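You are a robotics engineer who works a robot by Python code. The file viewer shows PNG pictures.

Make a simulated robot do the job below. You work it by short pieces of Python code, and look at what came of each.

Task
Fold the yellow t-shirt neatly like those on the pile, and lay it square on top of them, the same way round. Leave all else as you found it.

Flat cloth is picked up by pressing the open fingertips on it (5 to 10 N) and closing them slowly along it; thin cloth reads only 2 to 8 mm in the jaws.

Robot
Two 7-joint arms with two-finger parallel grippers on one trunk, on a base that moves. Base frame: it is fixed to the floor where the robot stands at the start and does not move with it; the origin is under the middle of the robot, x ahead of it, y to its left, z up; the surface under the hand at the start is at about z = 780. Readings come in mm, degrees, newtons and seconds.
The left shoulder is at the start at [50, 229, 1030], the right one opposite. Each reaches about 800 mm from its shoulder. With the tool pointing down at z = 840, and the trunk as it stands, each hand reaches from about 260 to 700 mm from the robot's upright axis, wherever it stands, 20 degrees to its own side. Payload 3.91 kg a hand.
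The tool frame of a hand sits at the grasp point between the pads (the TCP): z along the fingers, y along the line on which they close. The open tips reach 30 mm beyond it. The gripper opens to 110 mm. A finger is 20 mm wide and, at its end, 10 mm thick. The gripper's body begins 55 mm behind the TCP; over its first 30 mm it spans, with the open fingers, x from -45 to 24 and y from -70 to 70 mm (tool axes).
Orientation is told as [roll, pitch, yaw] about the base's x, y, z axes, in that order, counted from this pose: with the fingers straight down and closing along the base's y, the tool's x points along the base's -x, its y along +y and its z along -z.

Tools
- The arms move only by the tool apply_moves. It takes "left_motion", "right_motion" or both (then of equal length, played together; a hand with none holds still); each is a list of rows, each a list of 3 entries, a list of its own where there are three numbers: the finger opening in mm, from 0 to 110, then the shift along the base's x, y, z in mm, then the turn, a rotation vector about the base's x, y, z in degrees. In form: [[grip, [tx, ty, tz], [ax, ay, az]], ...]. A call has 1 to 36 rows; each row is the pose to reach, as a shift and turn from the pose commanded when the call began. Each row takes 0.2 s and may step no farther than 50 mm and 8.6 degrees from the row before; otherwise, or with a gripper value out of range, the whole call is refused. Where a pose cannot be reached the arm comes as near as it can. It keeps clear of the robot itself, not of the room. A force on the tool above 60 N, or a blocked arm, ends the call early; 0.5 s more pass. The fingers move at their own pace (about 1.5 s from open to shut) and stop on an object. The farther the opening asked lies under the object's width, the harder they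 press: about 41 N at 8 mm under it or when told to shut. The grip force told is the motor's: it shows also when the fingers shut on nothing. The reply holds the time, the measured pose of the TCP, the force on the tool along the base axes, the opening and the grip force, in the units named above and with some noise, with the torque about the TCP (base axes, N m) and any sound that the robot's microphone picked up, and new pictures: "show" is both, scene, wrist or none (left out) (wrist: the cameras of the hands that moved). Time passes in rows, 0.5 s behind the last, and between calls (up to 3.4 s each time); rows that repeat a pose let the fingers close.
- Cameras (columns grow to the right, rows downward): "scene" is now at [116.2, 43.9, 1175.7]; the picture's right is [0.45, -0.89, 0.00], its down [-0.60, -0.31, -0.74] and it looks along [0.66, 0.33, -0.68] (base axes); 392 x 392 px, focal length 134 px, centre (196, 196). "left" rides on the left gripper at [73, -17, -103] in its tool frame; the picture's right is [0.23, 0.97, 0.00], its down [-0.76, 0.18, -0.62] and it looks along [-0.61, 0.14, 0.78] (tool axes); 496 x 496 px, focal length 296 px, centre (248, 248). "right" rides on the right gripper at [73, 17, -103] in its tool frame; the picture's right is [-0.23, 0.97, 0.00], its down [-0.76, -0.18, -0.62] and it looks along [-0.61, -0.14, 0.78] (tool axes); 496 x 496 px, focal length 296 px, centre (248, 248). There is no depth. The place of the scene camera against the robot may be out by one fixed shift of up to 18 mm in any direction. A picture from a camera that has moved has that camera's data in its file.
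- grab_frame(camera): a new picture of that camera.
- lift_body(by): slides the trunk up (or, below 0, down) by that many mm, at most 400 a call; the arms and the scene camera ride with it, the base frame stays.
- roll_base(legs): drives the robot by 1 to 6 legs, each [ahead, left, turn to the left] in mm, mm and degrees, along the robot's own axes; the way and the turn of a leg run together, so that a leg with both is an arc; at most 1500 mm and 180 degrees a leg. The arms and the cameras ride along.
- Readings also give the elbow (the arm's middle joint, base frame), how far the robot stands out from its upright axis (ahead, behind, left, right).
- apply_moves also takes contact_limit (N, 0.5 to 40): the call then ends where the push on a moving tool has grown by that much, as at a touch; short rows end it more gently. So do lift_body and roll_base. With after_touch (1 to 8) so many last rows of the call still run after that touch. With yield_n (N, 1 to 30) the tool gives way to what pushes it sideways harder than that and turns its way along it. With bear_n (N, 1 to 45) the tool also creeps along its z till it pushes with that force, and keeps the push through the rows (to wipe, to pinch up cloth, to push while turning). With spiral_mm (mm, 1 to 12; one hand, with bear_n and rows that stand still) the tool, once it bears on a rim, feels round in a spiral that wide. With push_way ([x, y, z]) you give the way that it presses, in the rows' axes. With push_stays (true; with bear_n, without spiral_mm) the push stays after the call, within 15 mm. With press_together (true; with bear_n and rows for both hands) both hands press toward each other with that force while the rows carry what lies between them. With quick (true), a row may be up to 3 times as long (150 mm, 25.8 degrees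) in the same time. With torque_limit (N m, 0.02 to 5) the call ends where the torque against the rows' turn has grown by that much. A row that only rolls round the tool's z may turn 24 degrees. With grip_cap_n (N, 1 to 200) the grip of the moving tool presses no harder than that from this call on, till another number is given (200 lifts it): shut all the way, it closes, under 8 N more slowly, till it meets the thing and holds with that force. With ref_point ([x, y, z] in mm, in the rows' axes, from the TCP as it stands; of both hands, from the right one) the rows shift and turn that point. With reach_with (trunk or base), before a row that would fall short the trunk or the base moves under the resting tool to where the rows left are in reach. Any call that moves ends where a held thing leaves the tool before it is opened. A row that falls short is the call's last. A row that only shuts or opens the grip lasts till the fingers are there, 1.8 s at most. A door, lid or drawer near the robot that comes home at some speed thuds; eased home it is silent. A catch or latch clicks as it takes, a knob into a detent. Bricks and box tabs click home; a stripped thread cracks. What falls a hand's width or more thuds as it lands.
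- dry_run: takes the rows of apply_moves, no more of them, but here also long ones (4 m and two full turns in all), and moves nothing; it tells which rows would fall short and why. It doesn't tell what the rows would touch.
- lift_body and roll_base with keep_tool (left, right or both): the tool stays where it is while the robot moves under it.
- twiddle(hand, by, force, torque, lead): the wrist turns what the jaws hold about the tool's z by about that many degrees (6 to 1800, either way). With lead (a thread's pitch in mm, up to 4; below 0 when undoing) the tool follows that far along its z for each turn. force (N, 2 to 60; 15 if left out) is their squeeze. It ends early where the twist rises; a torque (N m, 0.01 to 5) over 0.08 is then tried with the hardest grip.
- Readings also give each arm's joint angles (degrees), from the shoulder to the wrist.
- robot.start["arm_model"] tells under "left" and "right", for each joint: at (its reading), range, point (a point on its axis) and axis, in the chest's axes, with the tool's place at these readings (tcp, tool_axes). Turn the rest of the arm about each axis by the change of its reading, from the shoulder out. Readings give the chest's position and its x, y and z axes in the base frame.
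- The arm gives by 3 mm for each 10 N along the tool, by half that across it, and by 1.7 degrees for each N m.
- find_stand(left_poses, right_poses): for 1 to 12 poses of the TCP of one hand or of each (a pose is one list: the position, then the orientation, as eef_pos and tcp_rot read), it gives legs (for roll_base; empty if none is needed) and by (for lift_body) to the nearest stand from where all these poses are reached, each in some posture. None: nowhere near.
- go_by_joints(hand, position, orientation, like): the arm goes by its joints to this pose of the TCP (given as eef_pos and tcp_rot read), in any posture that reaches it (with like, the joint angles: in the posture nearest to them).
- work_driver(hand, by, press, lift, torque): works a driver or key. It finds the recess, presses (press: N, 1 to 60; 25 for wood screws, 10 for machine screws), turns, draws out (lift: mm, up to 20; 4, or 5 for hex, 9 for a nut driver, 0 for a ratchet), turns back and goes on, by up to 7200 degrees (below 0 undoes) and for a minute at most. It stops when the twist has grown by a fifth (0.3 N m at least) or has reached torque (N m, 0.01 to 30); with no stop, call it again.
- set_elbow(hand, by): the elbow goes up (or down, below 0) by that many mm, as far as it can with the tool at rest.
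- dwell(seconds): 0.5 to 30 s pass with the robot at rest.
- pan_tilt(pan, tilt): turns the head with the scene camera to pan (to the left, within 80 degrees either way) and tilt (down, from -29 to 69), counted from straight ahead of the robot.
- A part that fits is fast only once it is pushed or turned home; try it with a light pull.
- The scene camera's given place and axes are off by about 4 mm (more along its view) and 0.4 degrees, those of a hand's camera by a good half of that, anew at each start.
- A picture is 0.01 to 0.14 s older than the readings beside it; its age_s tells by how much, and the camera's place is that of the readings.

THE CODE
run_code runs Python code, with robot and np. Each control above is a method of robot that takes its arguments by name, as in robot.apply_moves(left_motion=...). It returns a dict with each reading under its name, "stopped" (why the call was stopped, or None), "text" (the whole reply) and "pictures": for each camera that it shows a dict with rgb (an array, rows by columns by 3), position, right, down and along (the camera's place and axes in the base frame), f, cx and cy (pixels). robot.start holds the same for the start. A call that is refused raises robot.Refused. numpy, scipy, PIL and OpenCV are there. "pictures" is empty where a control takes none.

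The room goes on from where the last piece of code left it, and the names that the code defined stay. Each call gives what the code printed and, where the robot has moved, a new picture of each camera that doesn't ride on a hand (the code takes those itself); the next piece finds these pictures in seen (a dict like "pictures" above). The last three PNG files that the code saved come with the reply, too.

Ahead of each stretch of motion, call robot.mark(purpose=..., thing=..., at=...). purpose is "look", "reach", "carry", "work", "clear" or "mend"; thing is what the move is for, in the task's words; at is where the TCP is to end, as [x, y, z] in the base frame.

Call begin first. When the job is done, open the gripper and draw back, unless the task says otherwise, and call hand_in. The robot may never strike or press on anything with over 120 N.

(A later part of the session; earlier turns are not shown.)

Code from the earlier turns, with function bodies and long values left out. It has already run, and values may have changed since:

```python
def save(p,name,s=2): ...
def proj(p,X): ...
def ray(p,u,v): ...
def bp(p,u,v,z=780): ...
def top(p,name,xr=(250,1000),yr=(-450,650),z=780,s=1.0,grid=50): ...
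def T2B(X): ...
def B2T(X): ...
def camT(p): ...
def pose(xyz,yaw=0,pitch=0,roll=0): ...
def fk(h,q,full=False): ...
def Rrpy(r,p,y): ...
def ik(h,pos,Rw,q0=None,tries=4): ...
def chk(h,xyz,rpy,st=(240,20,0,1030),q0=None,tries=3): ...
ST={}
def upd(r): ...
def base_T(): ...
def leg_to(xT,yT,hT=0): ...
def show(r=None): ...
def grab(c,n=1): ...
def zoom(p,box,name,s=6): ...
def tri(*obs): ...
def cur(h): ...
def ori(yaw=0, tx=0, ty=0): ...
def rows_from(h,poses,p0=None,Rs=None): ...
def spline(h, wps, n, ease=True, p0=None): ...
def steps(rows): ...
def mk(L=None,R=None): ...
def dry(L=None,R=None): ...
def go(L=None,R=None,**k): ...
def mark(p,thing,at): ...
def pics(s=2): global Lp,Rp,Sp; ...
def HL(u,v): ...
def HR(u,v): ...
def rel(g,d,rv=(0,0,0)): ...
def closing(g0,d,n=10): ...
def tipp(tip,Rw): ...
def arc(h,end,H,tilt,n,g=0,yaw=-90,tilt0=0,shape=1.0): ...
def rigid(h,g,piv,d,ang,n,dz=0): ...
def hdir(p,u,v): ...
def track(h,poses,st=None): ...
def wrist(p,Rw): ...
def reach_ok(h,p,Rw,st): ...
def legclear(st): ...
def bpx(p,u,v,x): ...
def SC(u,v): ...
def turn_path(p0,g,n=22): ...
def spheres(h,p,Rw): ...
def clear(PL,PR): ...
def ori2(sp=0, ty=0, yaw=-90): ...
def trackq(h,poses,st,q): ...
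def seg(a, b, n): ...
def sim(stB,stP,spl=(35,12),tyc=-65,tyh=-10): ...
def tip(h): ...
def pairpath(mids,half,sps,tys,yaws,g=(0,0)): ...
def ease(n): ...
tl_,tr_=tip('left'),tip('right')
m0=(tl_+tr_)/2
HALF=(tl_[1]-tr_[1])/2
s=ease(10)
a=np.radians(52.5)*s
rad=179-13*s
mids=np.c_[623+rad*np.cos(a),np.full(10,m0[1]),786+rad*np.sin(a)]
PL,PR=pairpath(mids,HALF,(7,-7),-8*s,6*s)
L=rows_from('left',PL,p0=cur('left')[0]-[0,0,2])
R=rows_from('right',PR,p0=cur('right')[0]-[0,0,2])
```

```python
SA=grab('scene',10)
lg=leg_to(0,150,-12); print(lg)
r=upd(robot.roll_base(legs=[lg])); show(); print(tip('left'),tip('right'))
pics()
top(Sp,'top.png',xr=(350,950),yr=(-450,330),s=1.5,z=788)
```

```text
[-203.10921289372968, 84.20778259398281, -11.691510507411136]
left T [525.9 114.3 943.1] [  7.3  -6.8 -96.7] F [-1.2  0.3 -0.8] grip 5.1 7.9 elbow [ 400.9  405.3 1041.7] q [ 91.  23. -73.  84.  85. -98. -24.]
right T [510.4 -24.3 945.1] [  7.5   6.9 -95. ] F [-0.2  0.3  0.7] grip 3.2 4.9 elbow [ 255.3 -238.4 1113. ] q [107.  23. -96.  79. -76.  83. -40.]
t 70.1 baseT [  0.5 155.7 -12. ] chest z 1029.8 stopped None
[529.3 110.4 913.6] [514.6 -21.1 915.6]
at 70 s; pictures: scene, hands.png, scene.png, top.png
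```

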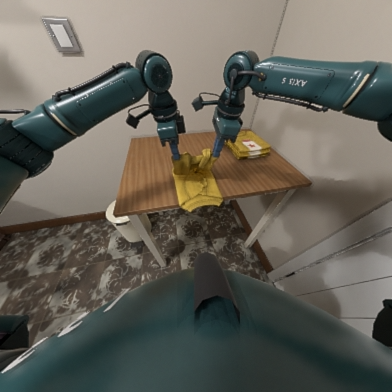

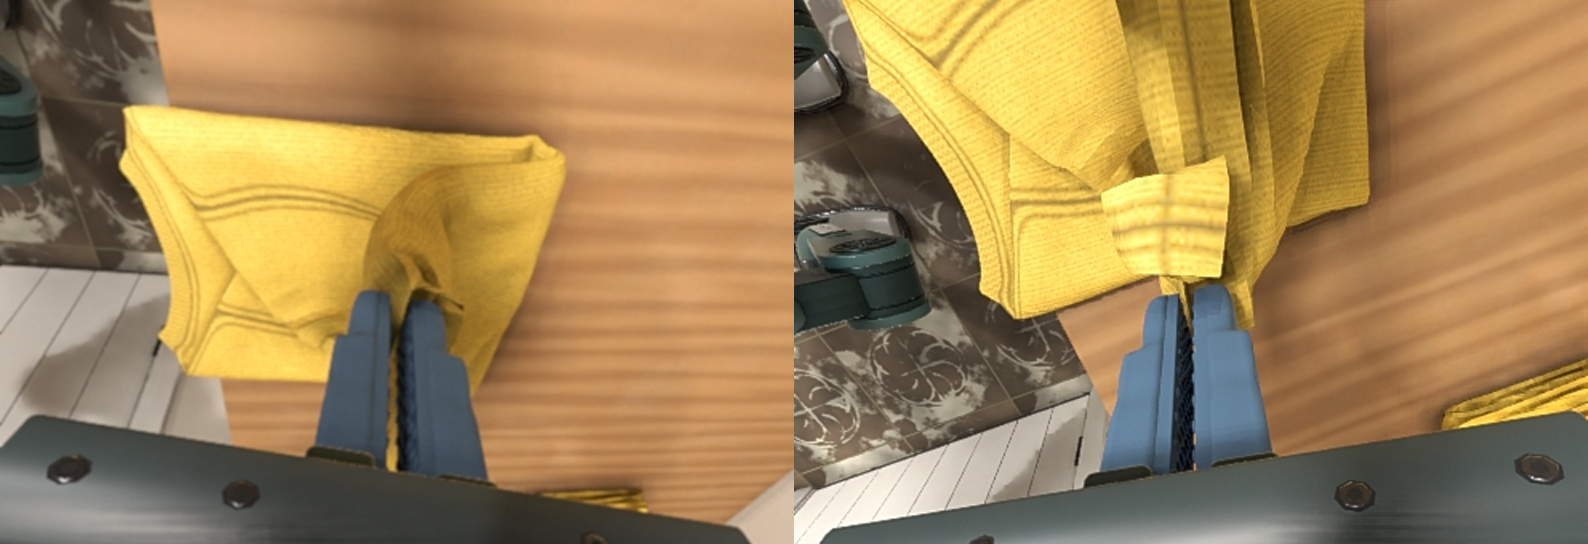

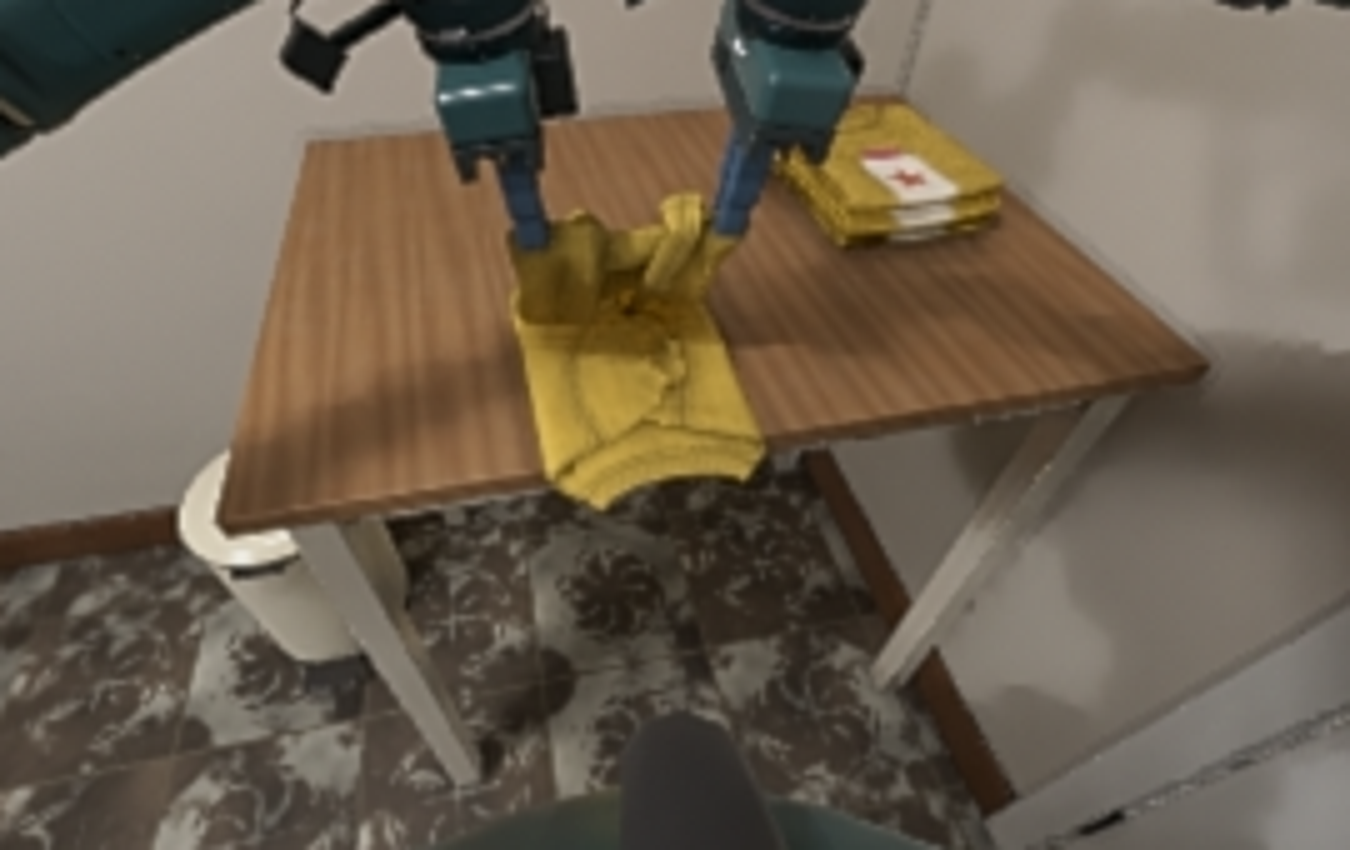

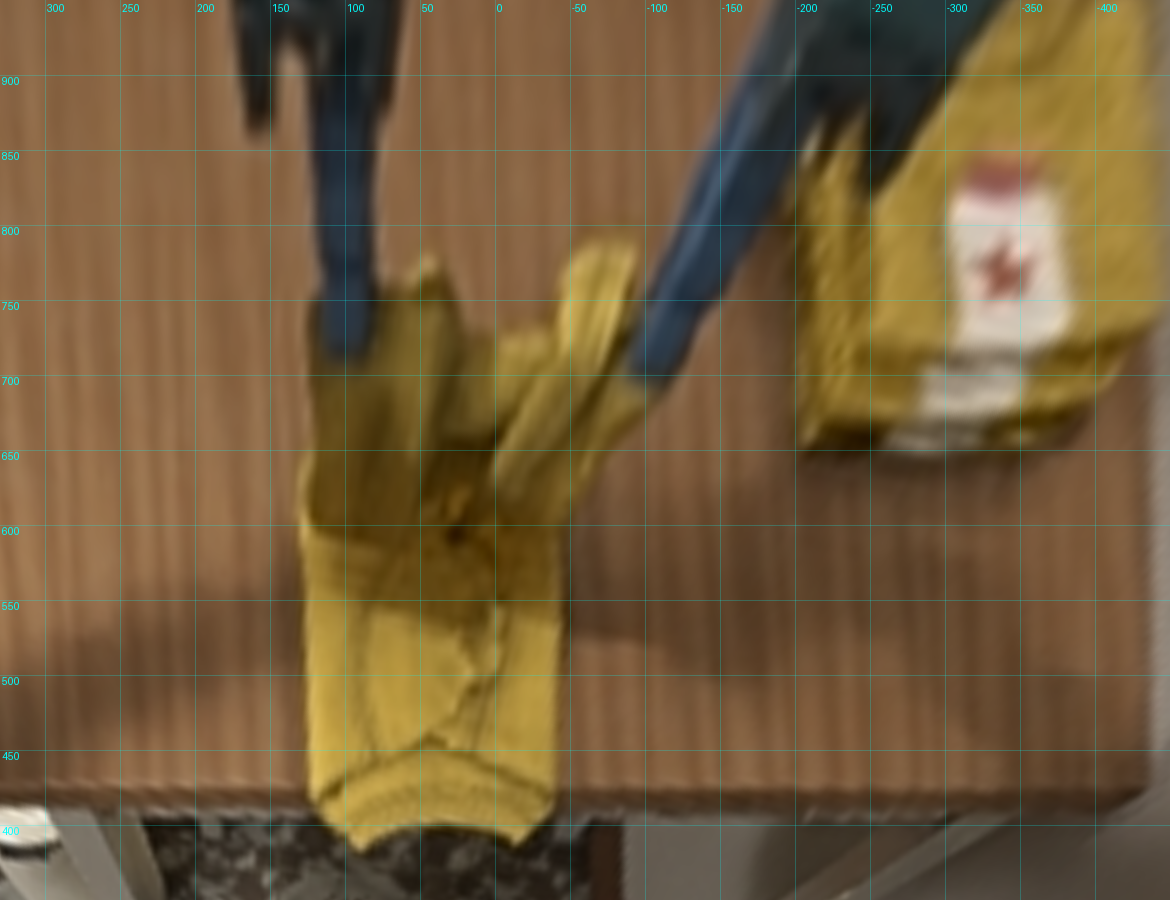

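```python
print('table edge',[bp(*HL(u,v),780) for u,v in [(151,0),(168,100),(222,385),(232,440)]],[bp(*HR(u,v),780) for u,v in [(1056,315),(1110,415)]])
print('neck L',tri(HL(120,165),SC(603,510)))
print('neck R',tri(HL(160,338),HR(980,292),SC(745,483)))
print('shoulder L',tri(HL(125,108),SC(550,478)),'R',tri(HL(188,375),HR(1015,318),SC(768,448)))
print('fold',[bp(*HL(u,v),792) for u,v in [(567,155),(480,390)]],[bp(*HR(u,v),792) for u,v in [(1365,0),(1368,203)]])
print('fold tri',tri(HL(480,390),HR(1368,203)))
print('sides',[bp(*HL(u,v),787) for u,v in [(170,107),(400,128),(535,135),(225,380),(320,382)]],[bp(*HR(u,v),787) for u,v in [(1056,313),(1160,278),(1290,226)]])
save(Lp,'left.png');save(Rp,'right.png')
```

```text
table edge [array([434.8, 160.5, 780. ]), array([434. , 125.1, 780. ]), array([433.6, -58.5, 780. ]), array([ 433.1, -123.1,  780. ])] [array([434.8, -41.5, 780. ]), array([ 435.8, -118.2,  780. ])]
neck L (array([399.4,  87.3, 764.5]), [array([0.1, 0.2]), array([-0.,  0.])])
neck R (array([397.4, -18.3, 773.2]), [array([-0.8, -2.4]), array([0.8, 3.6]), array([-0.4, -0.3])])
shoulder L (array([417.6, 122. , 788.5]), [array([0.3, 0.8]), array([-0.1,  0.1])]) R (array([414.1, -37.7, 788.5]), [array([-1.3, -2.1]), array([1.9, 5.3]), array([-0.9, -0.2])])
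fold [array([624.7, 123.8, 792. ]), array([623.9, -45.4, 792. ])] [array([632.4,  46.1, 792. ]), array([621.6, -40.5, 792. ])]
fold tri (array([619.8, -38.6, 798.6]), [array([-0.7, -0.1]), array([ 0.9, -0.3])])
sides [array([436.2, 124.4, 787. ]), array([539.9, 126.2, 787. ]), array([607.1, 129.7, 787. ]), array([438.2, -46.3, 787. ]), array([504.2, -46. , 787. ])] [array([437.5, -38.5, 787. ]), array([501.3, -40.6, 787. ]), array([579.3, -38.7, 787. ])]
at 70 s; pictures: left.png, right.png
```

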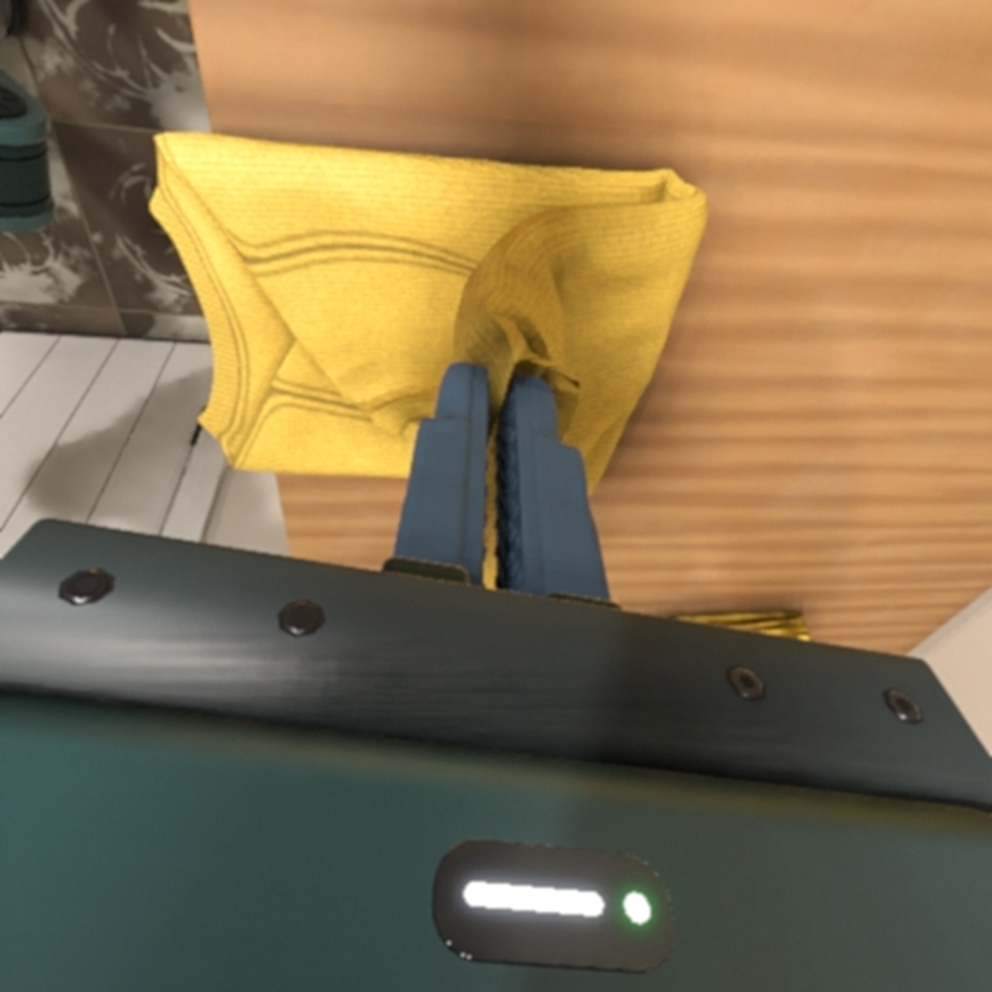

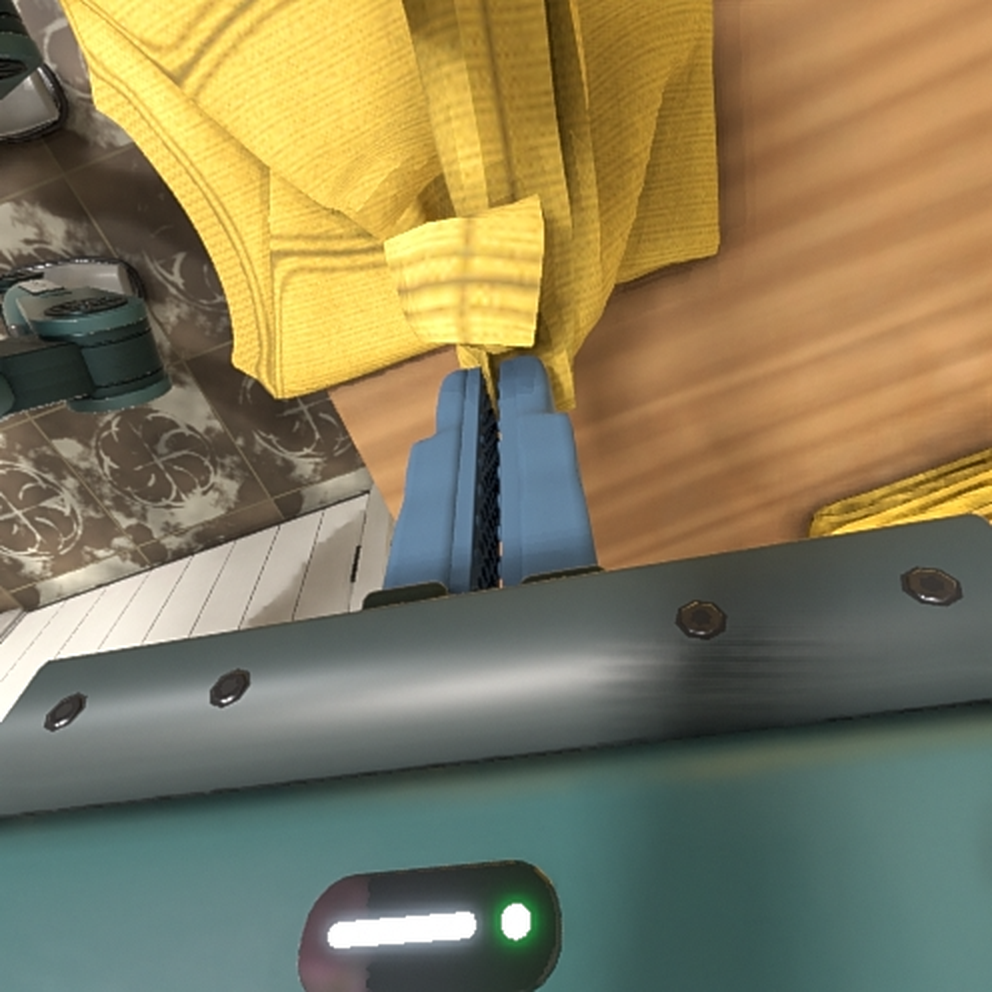

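```python
m0=(tip('left')+tip('right'))/2
s=ease(11); a0=np.arctan2(m0[2]-792,620-m0[0]); r0=np.hypot(m0[2]-792,620-m0[0]); a1=np.arctan2(812-792,620-446); r1=np.hypot(20,174)
a=a0+(a1-a0)*s; rad=r0+(r1-r0)*s
mids=np.c_[620-rad*np.cos(a),m0[1]+(43.5-m0[1])*s,792+rad*np.sin(a)]
PL,PR=pairpath(mids,HALF,(7,-7),-7.5-37.5*s,-5.8*(1-np.minimum(1,1.6*s)))
L=rows_from('left',PL); R=rows_from('right',PR); dry(L,R); print(clear(PL,PR),track('right',PR)[-1],track('left',PL)[-1])
r=go(L,R); pics(); print(tip('left'),tip('right'))
```

```text
[(np.float64(18.2), np.float64(4.5)), (np.float64(16.7), np.float64(4.5))] every row is in reach
[22. 22. 22. 22. 22. 22. 22. 22. 22. 22. 22.] (np.float64(0.0), array([ 192., -324., 1036.]), array([  93.,   44., -107.,  129., -144.,   63.,   -2.])) (np.float64(0.0), array([401., 416., 983.]), array([ 81.,  24., -95., 127.,  34., -99.,  19.]))
["left joints allow a turn about the tool's z of: [240.0, -220.0]", "right joints allow a turn about the tool's z of: [230.0, -210.0]"]
left T [425.1 112.5 832.6] [ 44.9  -5.2 -94.7] F [ 0.3  0.1 -0.5] grip 4.7 7.1 elbow [396.6 415.5 983.8] q [ 81.  25. -95. 127.  34. -98.  19.]
right T [424.8 -27.3 833.5] [ 45.    4.8 -84.9] F [-0.3  0.6 -0.9] grip 2.9 5.9 elbow [ 193.  -327.1 1044.5] q [  95.   42. -109.  128. -144.   62.   -1.]
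t 73.3 baseT [ -4.6 154.1 -11.9] chest z 1031.4 stopped None
[446.  108.8 811.4] [445.8 -23.6 812.4]
at 73 s; pictures: scene, hands.png, scene.png
```

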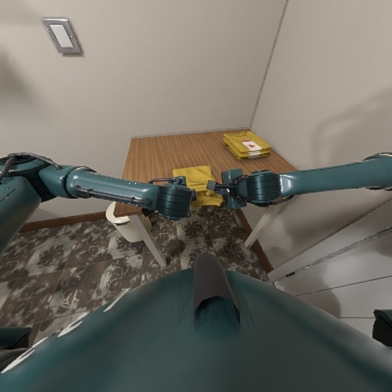

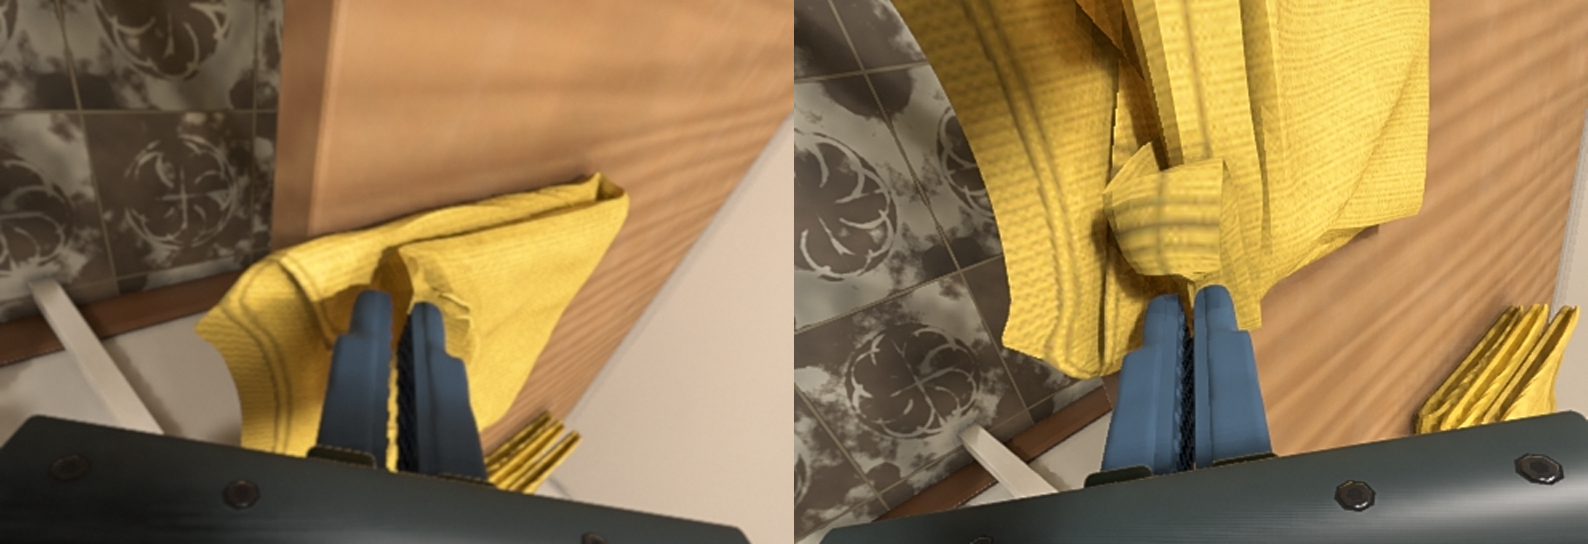

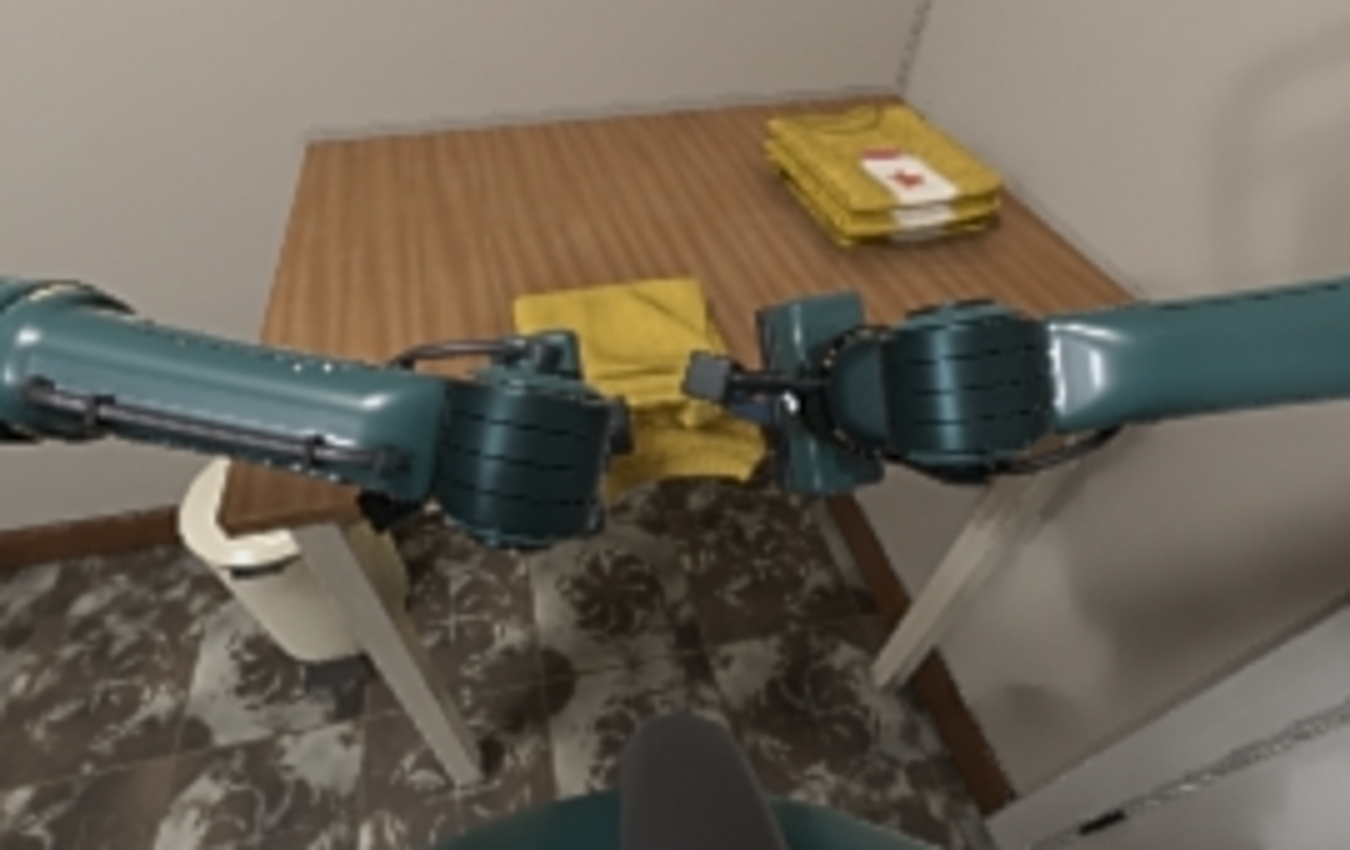

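```python
SB=grab('scene',10)
print('fold L',tri(HL(628,198),SC(516,298)),'R',tri(HR(1421,214),SC(699,279)))
print('neck',tri(HL(195,326),SC(604,508)),tri(HR(1003,340),SC(745,483)))
print('pile corner',tri(HL(581,433),HR(1578,307)))
zoom(SA,(235,145,325,205),'a.png',14); zoom(SB,(215,122,280,165),'b.png',18)
zoom(Rp,(150,0,420,260),'c.png',4)
```

```text
fold L (array([612.7, 125.2, 804.9]), [array([ 0.8, -0.4]), array([0.1, 0.1])]) R (array([588.7, -33. , 818.7]), [array([0.3, 2.9]), array([-0.5,  0.1])])
neck (array([402.1,  86.2, 762.9]), [array([0.9, 0.3]), array([-0. ,  0.1])]) (array([404. , -20.8, 761.6]), [array([2.1, 4.8]), array([-0.7,  0.2])])
pile corner (array([ 832.5, -180.9,  837.4]), [array([1.9, 0.8]), array([-3.4,  0.5])])
at 73 s; pictures: a.png, b.png, c.png
```

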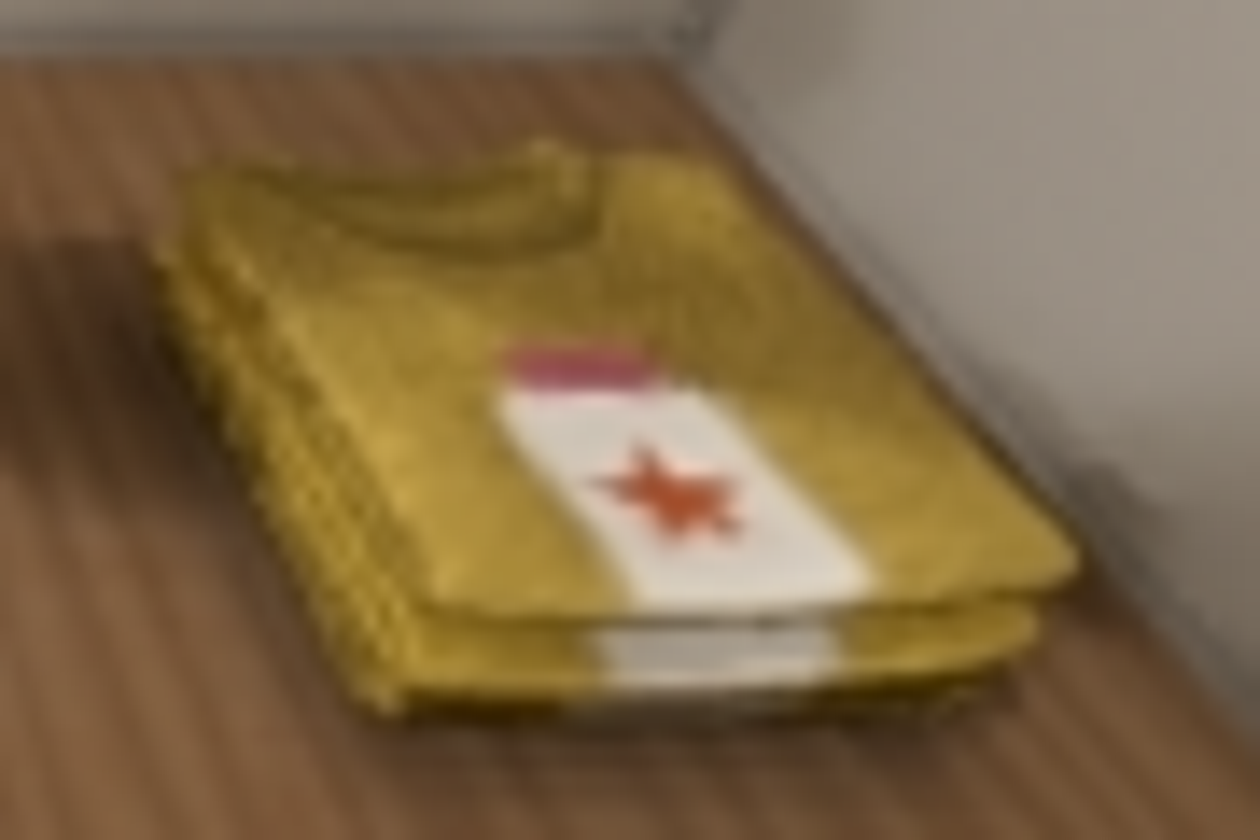

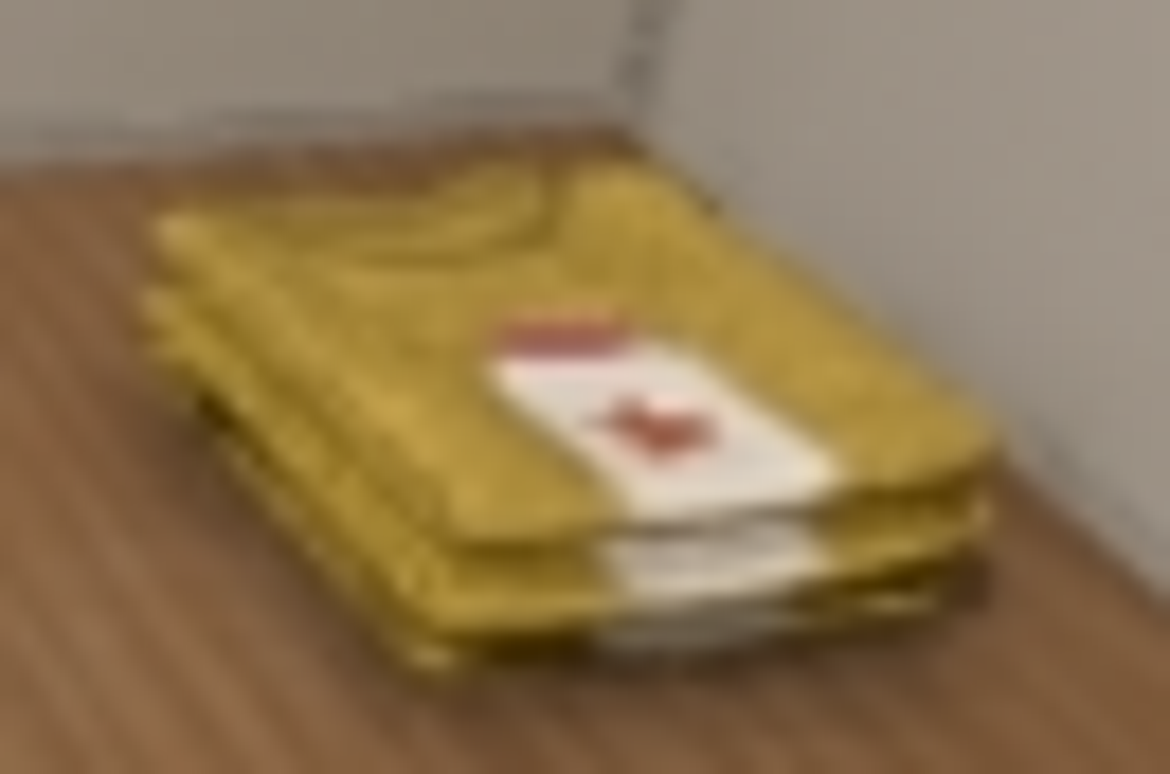

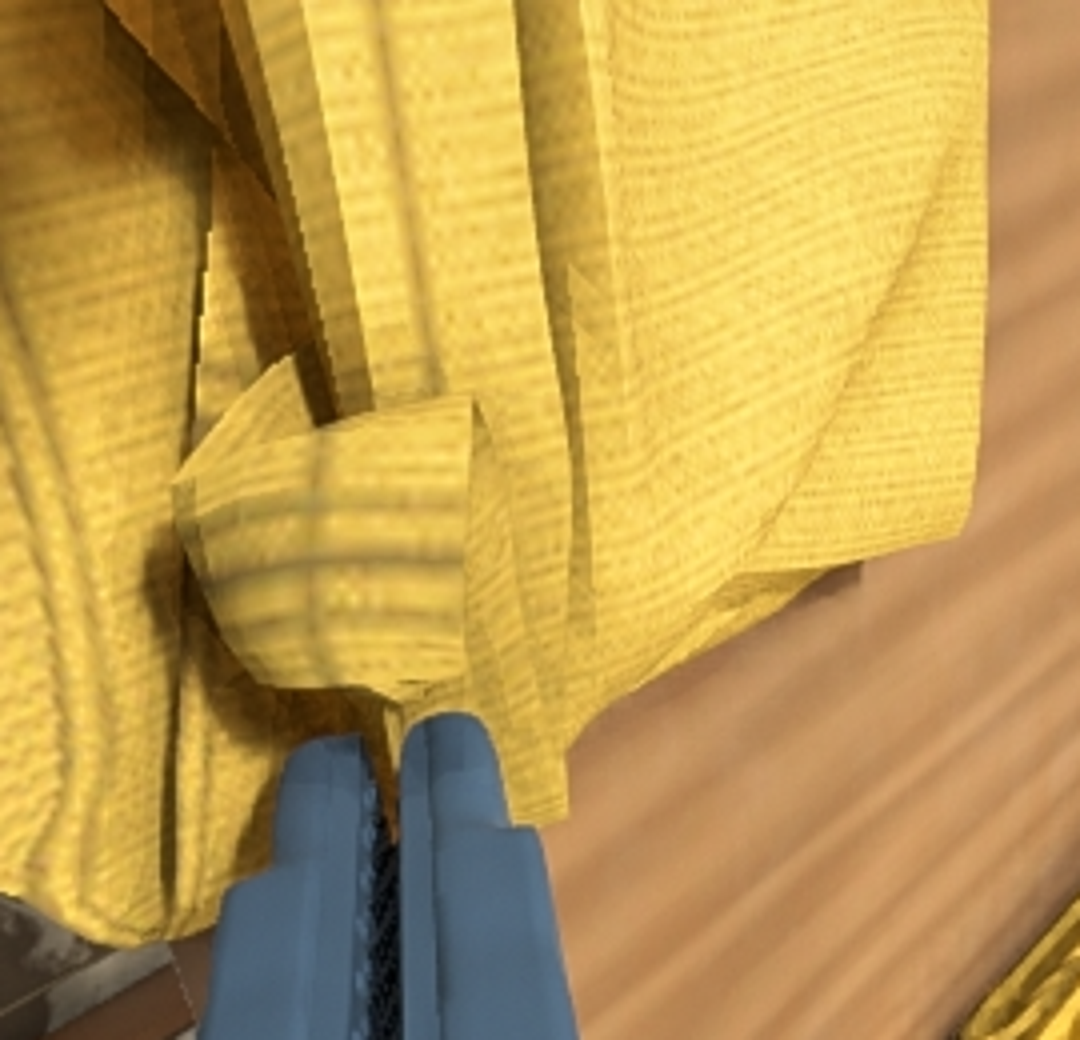

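```python
SPL,SPR=35,12
tl_,tr_=tip('left'),tip('right')
def W(s,g,t,sp,ty): 
    Rw=ori2(sp,ty); return (s,g,tipp(t,Rw),Rw)
PL=spline('left',[W(0.25,22,tl_+[-4,0,5],7,-45),W(0.5,36,tl_+[-22,0,10],14,-48),W(1,70,[380,104,812],SPL,-62)],17)
PR=spline('right',[W(0.25,22,tr_+[-4,0,5],-7,-45),W(0.5,36,tr_+[-22,0,10],-3,-48),W(1,70,[380,-19,812],SPR,-62)],17)
L=rows_from('left',PL); R=rows_from('right',PR); dry(L,R); print(clear(PL,PR),track('right',PR)[-1],track('left',PL)[-1],sep='\n')
```

```text
[(np.float64(6.9), np.float64(3.4)), (np.float64(7.1), np.float64(2.8))] every row is in reach
[23. 23. 23. 23. 23. 24. 24. 25. 25. 25. 24. 23. 22. 20. 17. 15. 13.]
(np.float64(0.0), array([ 266., -236., 1038.]), array([  93.,   21., -124.,  139., -164.,  106.,   31.]))
(np.float64(0.0), array([368., 486., 954.]), array([  74.,   37., -114.,  143.,  -13.,  -82.,   23.]))
at 73 s; pictures: scene
```

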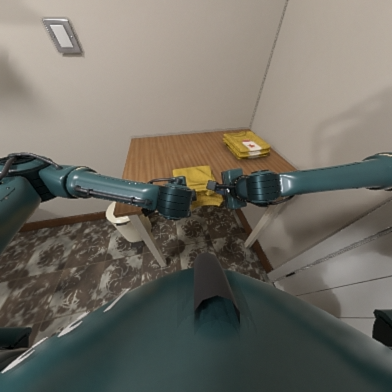

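```python
SPL,SPR=36,8
PL=spline('left',[W(0.25,22,tl_+[-4,0,5],7,-45),W(0.5,36,tl_+[-22,0,10],14,-48),W(1,70,[385,103,813],SPL,-60)],17)
PR=spline('right',[W(0.25,22,tr_+[-4,0,5],-7,-45),W(0.5,36,tr_+[-22,0,10],-3,-48),W(1,70,[385,-21,813],SPR,-60)],17)
L=rows_from('left',PL); R=rows_from('right',PR); dry(L,R); print(clear(PL,PR))
mark('clear','yellow t-shirt (let the hem go)',PL[-1][1])
r=go(L,R); pics(); print(tip('left'),tip('right'))
```

```text
[(np.float64(6.9), np.float64(3.3)), (np.float64(7.0), np.float64(2.2))] every row is in reach
[23. 23. 23. 23. 23. 24. 24. 25. 25. 26. 27. 28. 29. 28. 28. 27. 27.]
["left joints allow a turn about the tool's z of: [240.0, -230.0]", "right joints allow a turn about the tool's z of: [140.0, -240.0]"]
left T [364.2 119.3 826.2] [  65.2  -16.6 -122.3] F [-0.6  0.1  0. ] grip 69.2 0.1 elbow [367.7 489.1 960.7] q [  75.   39. -113.  143.  -10.  -78.   23.]
right T [360.2 -17.  828.1] [ 60.5  -3.6 -96.9] F [0.3 0.  0.6] grip 70.2 0.1 elbow [ 255.7 -252.  1055.6] q [  97.   25. -125.  140. -164.   98.   30.]
t 78.5 baseT [ -4.6 154.1 -11.9] chest z 1031.1 stopped None
[385.3 101.7 814.1] [386.  -21.  813.4]
at 79 s; pictures: scene, hands.png, scene.png
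```

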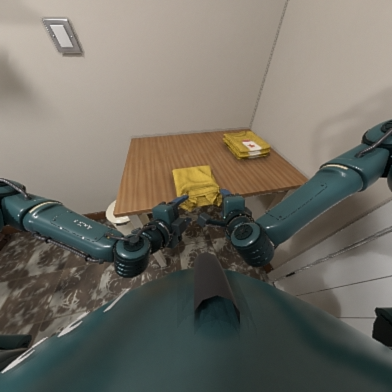

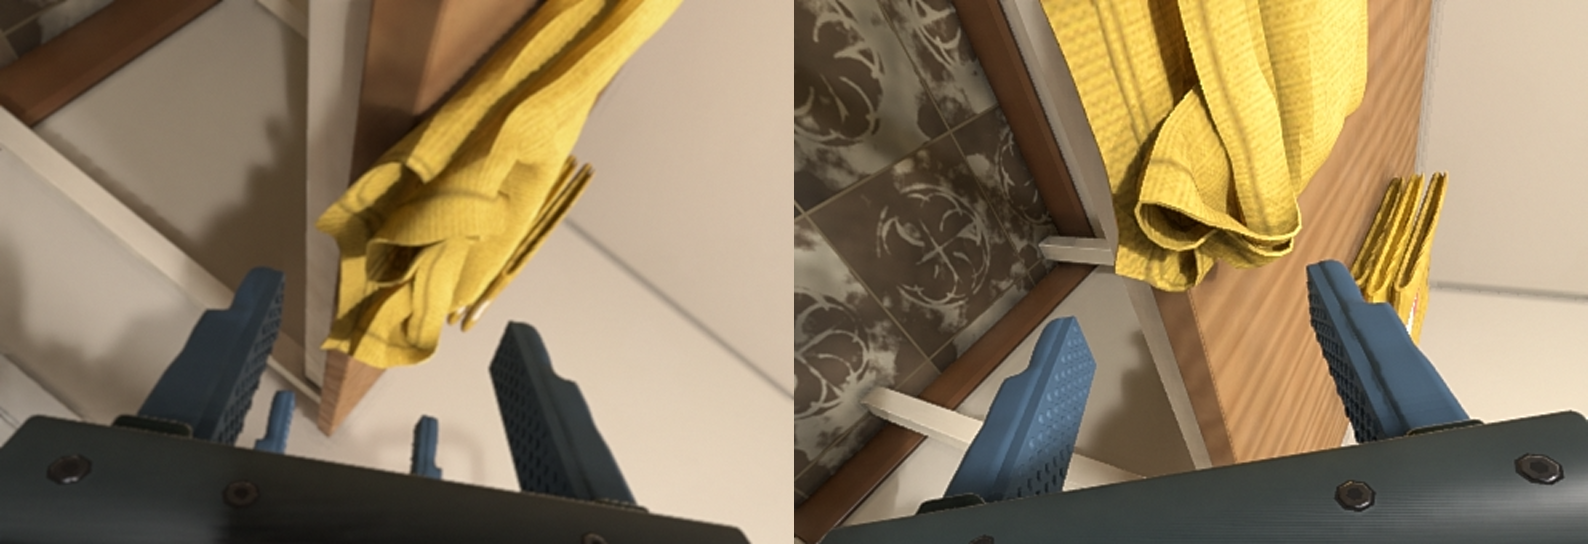

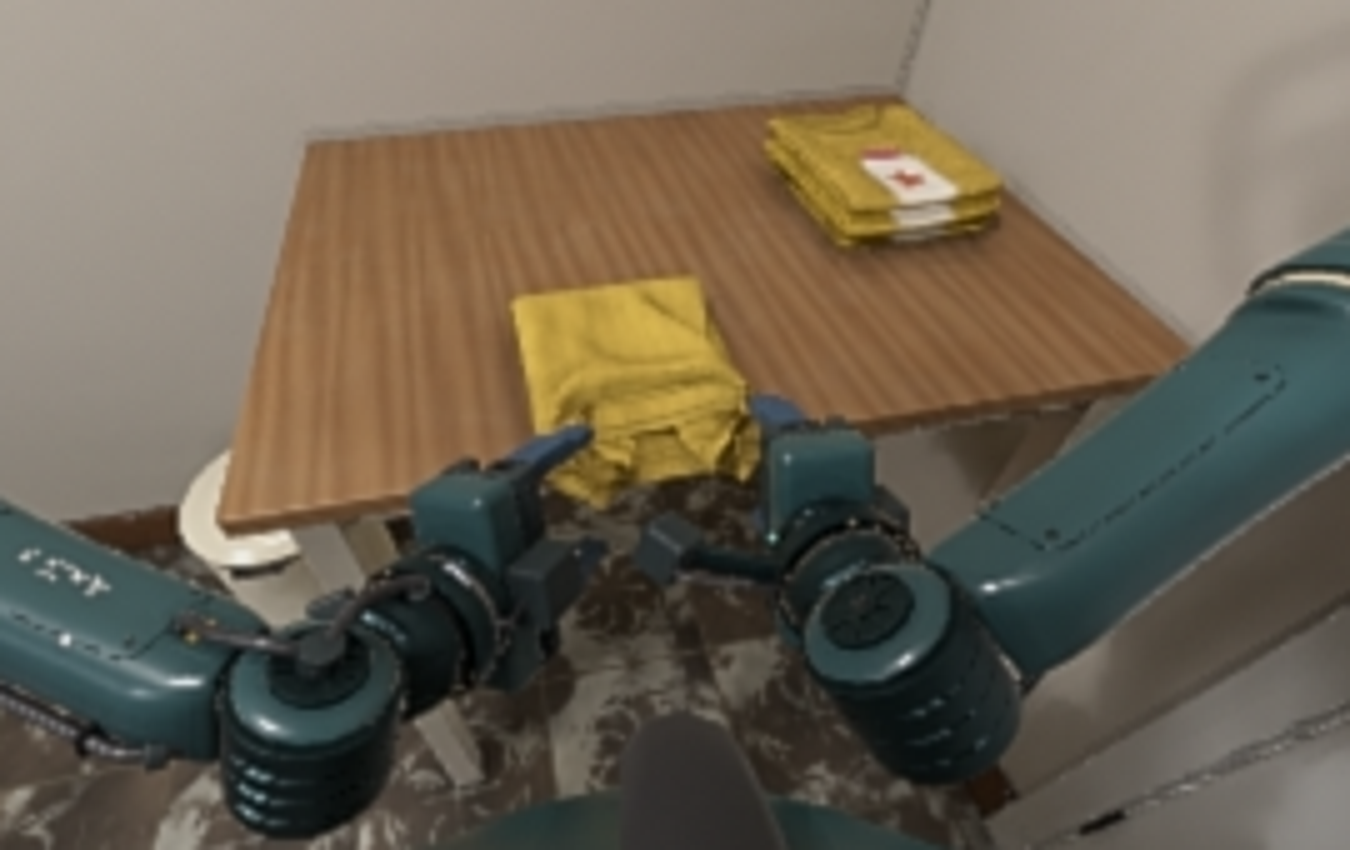

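```python
S9=grab('scene',10); L9=grab('left',3); R9=grab('right',3)
zoom(S9,(165,160,235,218),'a.png',16); zoom(L9,(170,0,440,250),'b.png',4); zoom(R9,(130,0,400,210),'c.png',4)
```

```text
at 79 s; pictures: a.png, b.png, c.png
```

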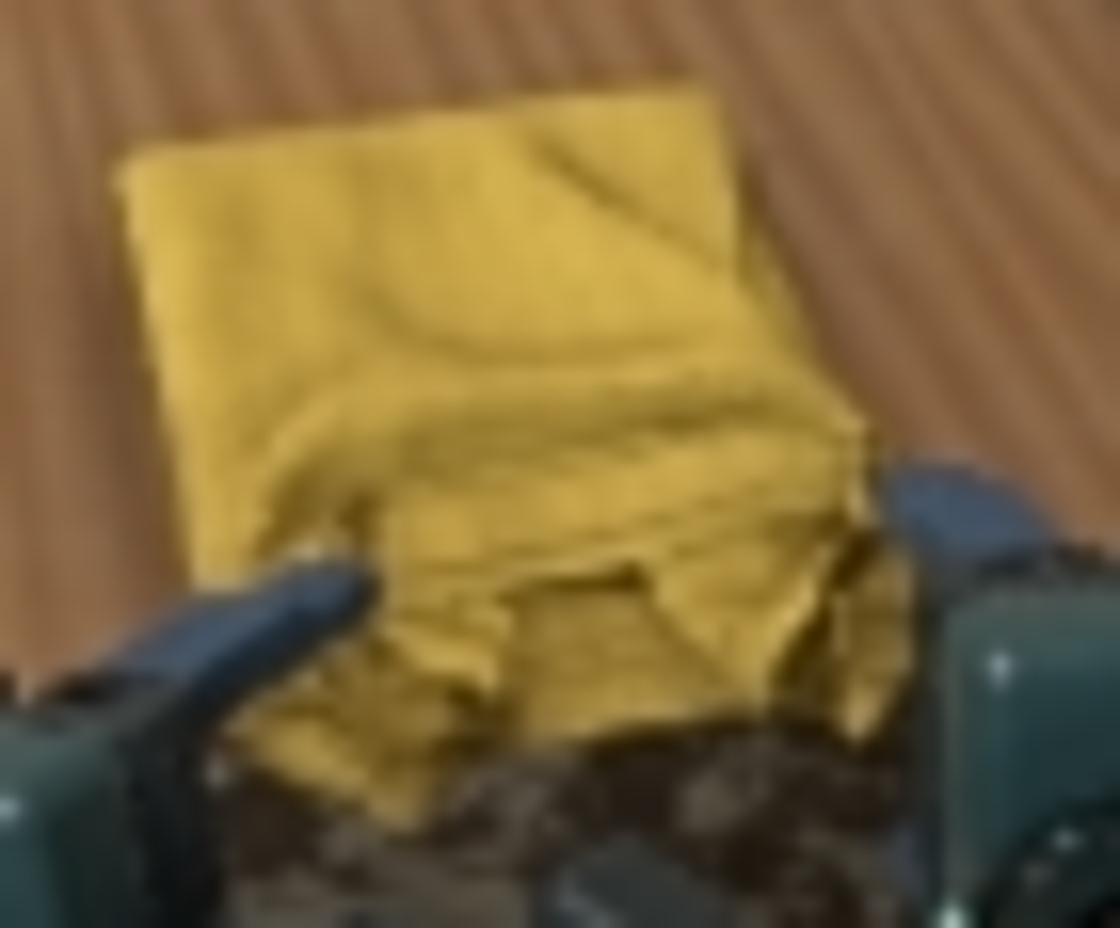

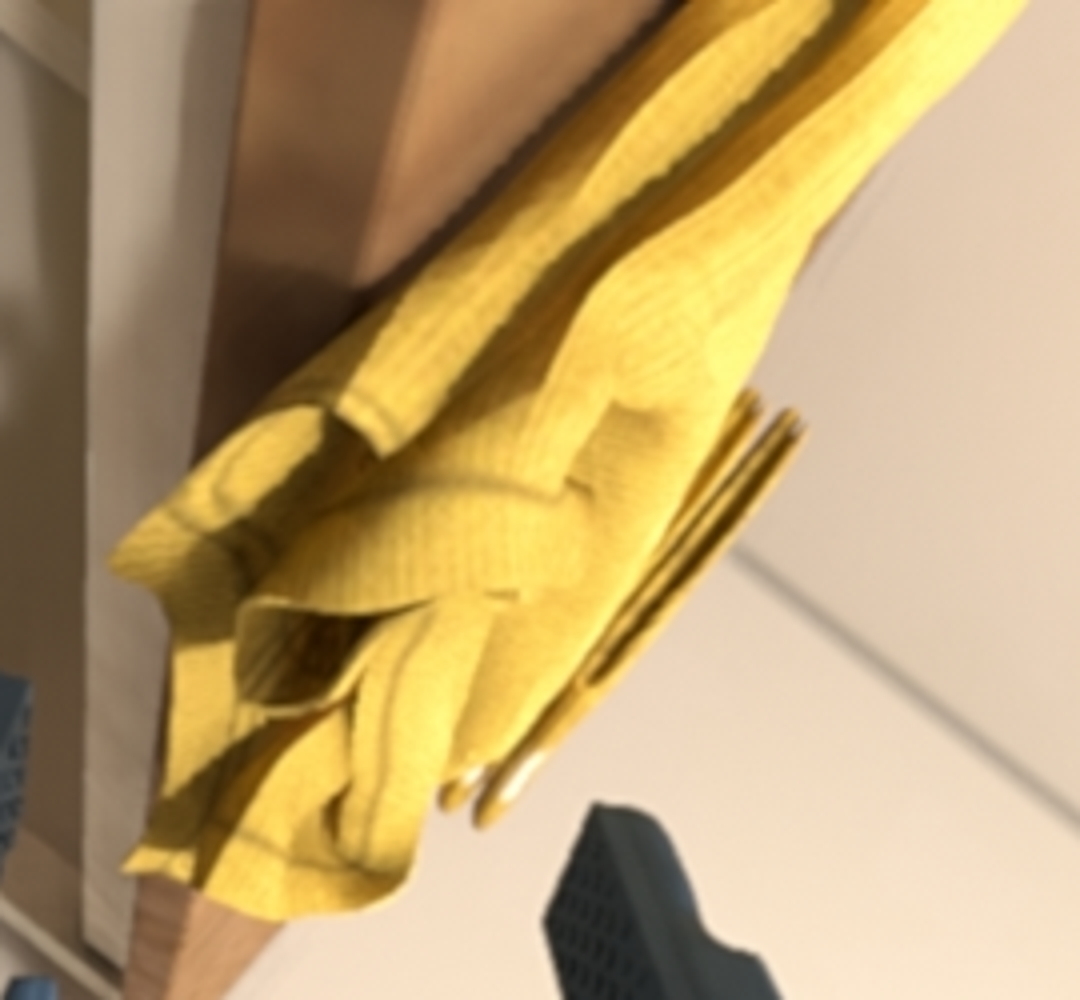

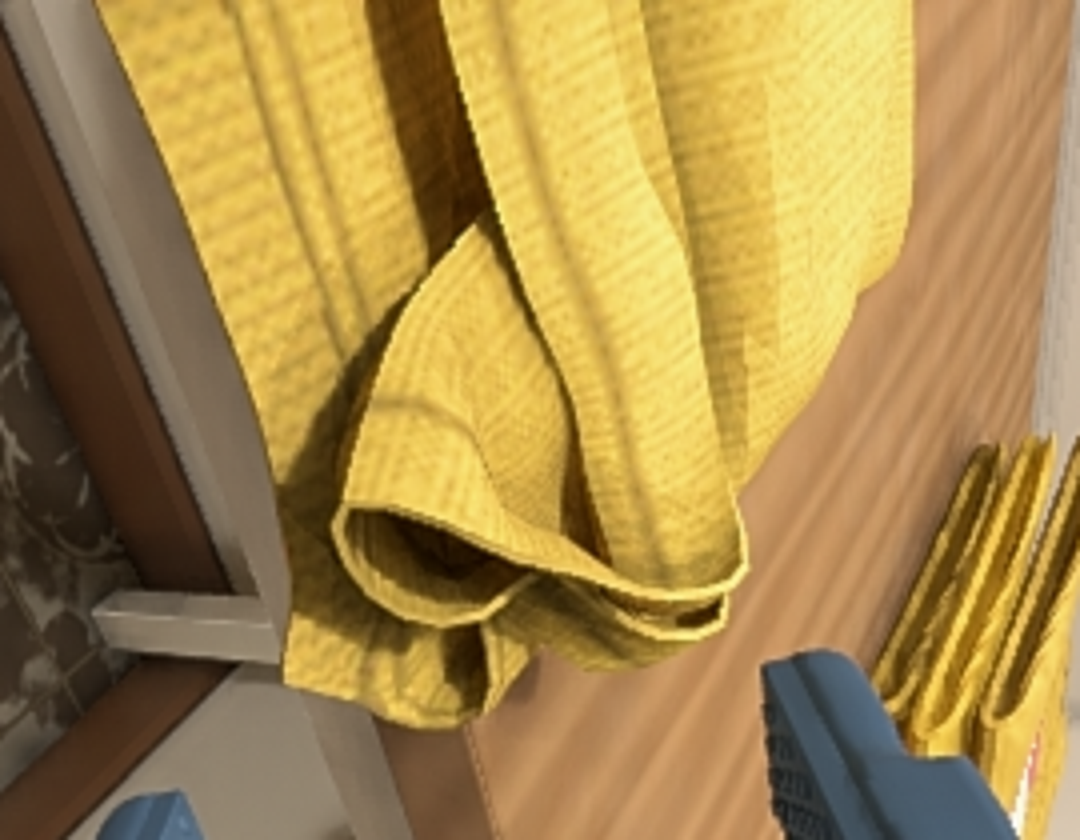

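```python
A_=lambda u,v:(S9,165+u/16,160+v/16); B_=lambda u,v:(L9,170+u/4,v/4); C_=lambda u,v:(R9,130+u/4,v/4)
print('neckL',tri(A_(405,830),B_(108,565)))
print('neckR',tri(A_(860,740),B_(122,868),C_(285,680)))
print('shoulderL',tri(A_(230,725),B_(385,455)))
print('R tube',tri(A_(760,700),C_(340,520)),tri(B_(200,880),C_(340,520)))
print('hem R corner',tri(A_(858,500),C_(745,570)),tri(B_(405,880),C_(745,570)))
print('L tube',tri(A_(490,690),B_(240,690)),tri(A_(440,660),B_(240,610)))
print('hem L',tri(A_(320,545),B_(585,490)))
print('hem mid',tri(A_(570,580),C_(465,100)),tri(A_(640,565),C_(495,215)))
print('hump',tri(A_(620,375),C_(800,60)))
print('table edge top/bottom',bp(*B_(415,0),780),bp(*C_(485,800),780),[bpx(*B_(250,0),434.5),bpx(*C_(410,800),434.5)])
top(S9,'top.png',xr=(350,700),yr=(-120,200),s=3,z=800)
```

```text
neckL (array([399.2,  88.5, 767.3]), [array([-0.1, -0.2]), array([-1.1,  0.3])])
neckR (array([398.3, -16.8, 775.5]), [array([-0.5, -0.4]), array([ 0.2, -0.1]), array([-2. ,  4.3])])
shoulderL (array([414.4, 124. , 795.8]), [array([-0. , -0.1]), array([-0.5,  0.2])])
R tube (array([397.2,   9.2, 797. ]), [array([-0.4, -0.2]), array([-0.8,  3.8])]) (array([399.2,   9.7, 795.3]), [array([ 1.2, -0.1]), array([-1.7,  0.9])])
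hem R corner (array([416.5, -10.8, 838.6]), [array([-1.5, -0.5]), array([-2.6, 11.2])]) (array([442.2, -20.6, 828.4]), [array([2. , 0.3]), array([-3.2,  1.3])])
L tube (array([413. ,  64.2, 789.3]), [array([0.4, 0.9]), array([ 5. , -1.5])]) (array([423.3,  72.2, 784.4]), [array([0.8, 1.8]), array([10.7, -3. ])])
hem L (array([450.5,  98.5, 812.2]), [array([-0.3, -0.4]), array([-3.2,  1.3])])
hem mid (array([432.1,  42.8, 805.4]), [array([0., 0.]), array([-0. , -0.3])]) (array([433.5,  28.5, 805.6]), [array([-0.6,  0. ]), array([0.9, 5.4])])
hump (array([467.8,  28.8, 832.8]), [array([-1.4,  0.2]), array([ 1.4, 12.6])])
table edge top/bottom [425.9 160.3 780. ] [433.9 -63.7 780. ] [array([434.5, 142.8, 757. ]), array([434.5, -67.1, 761.8])]
at 79 s; pictures: top.png
```

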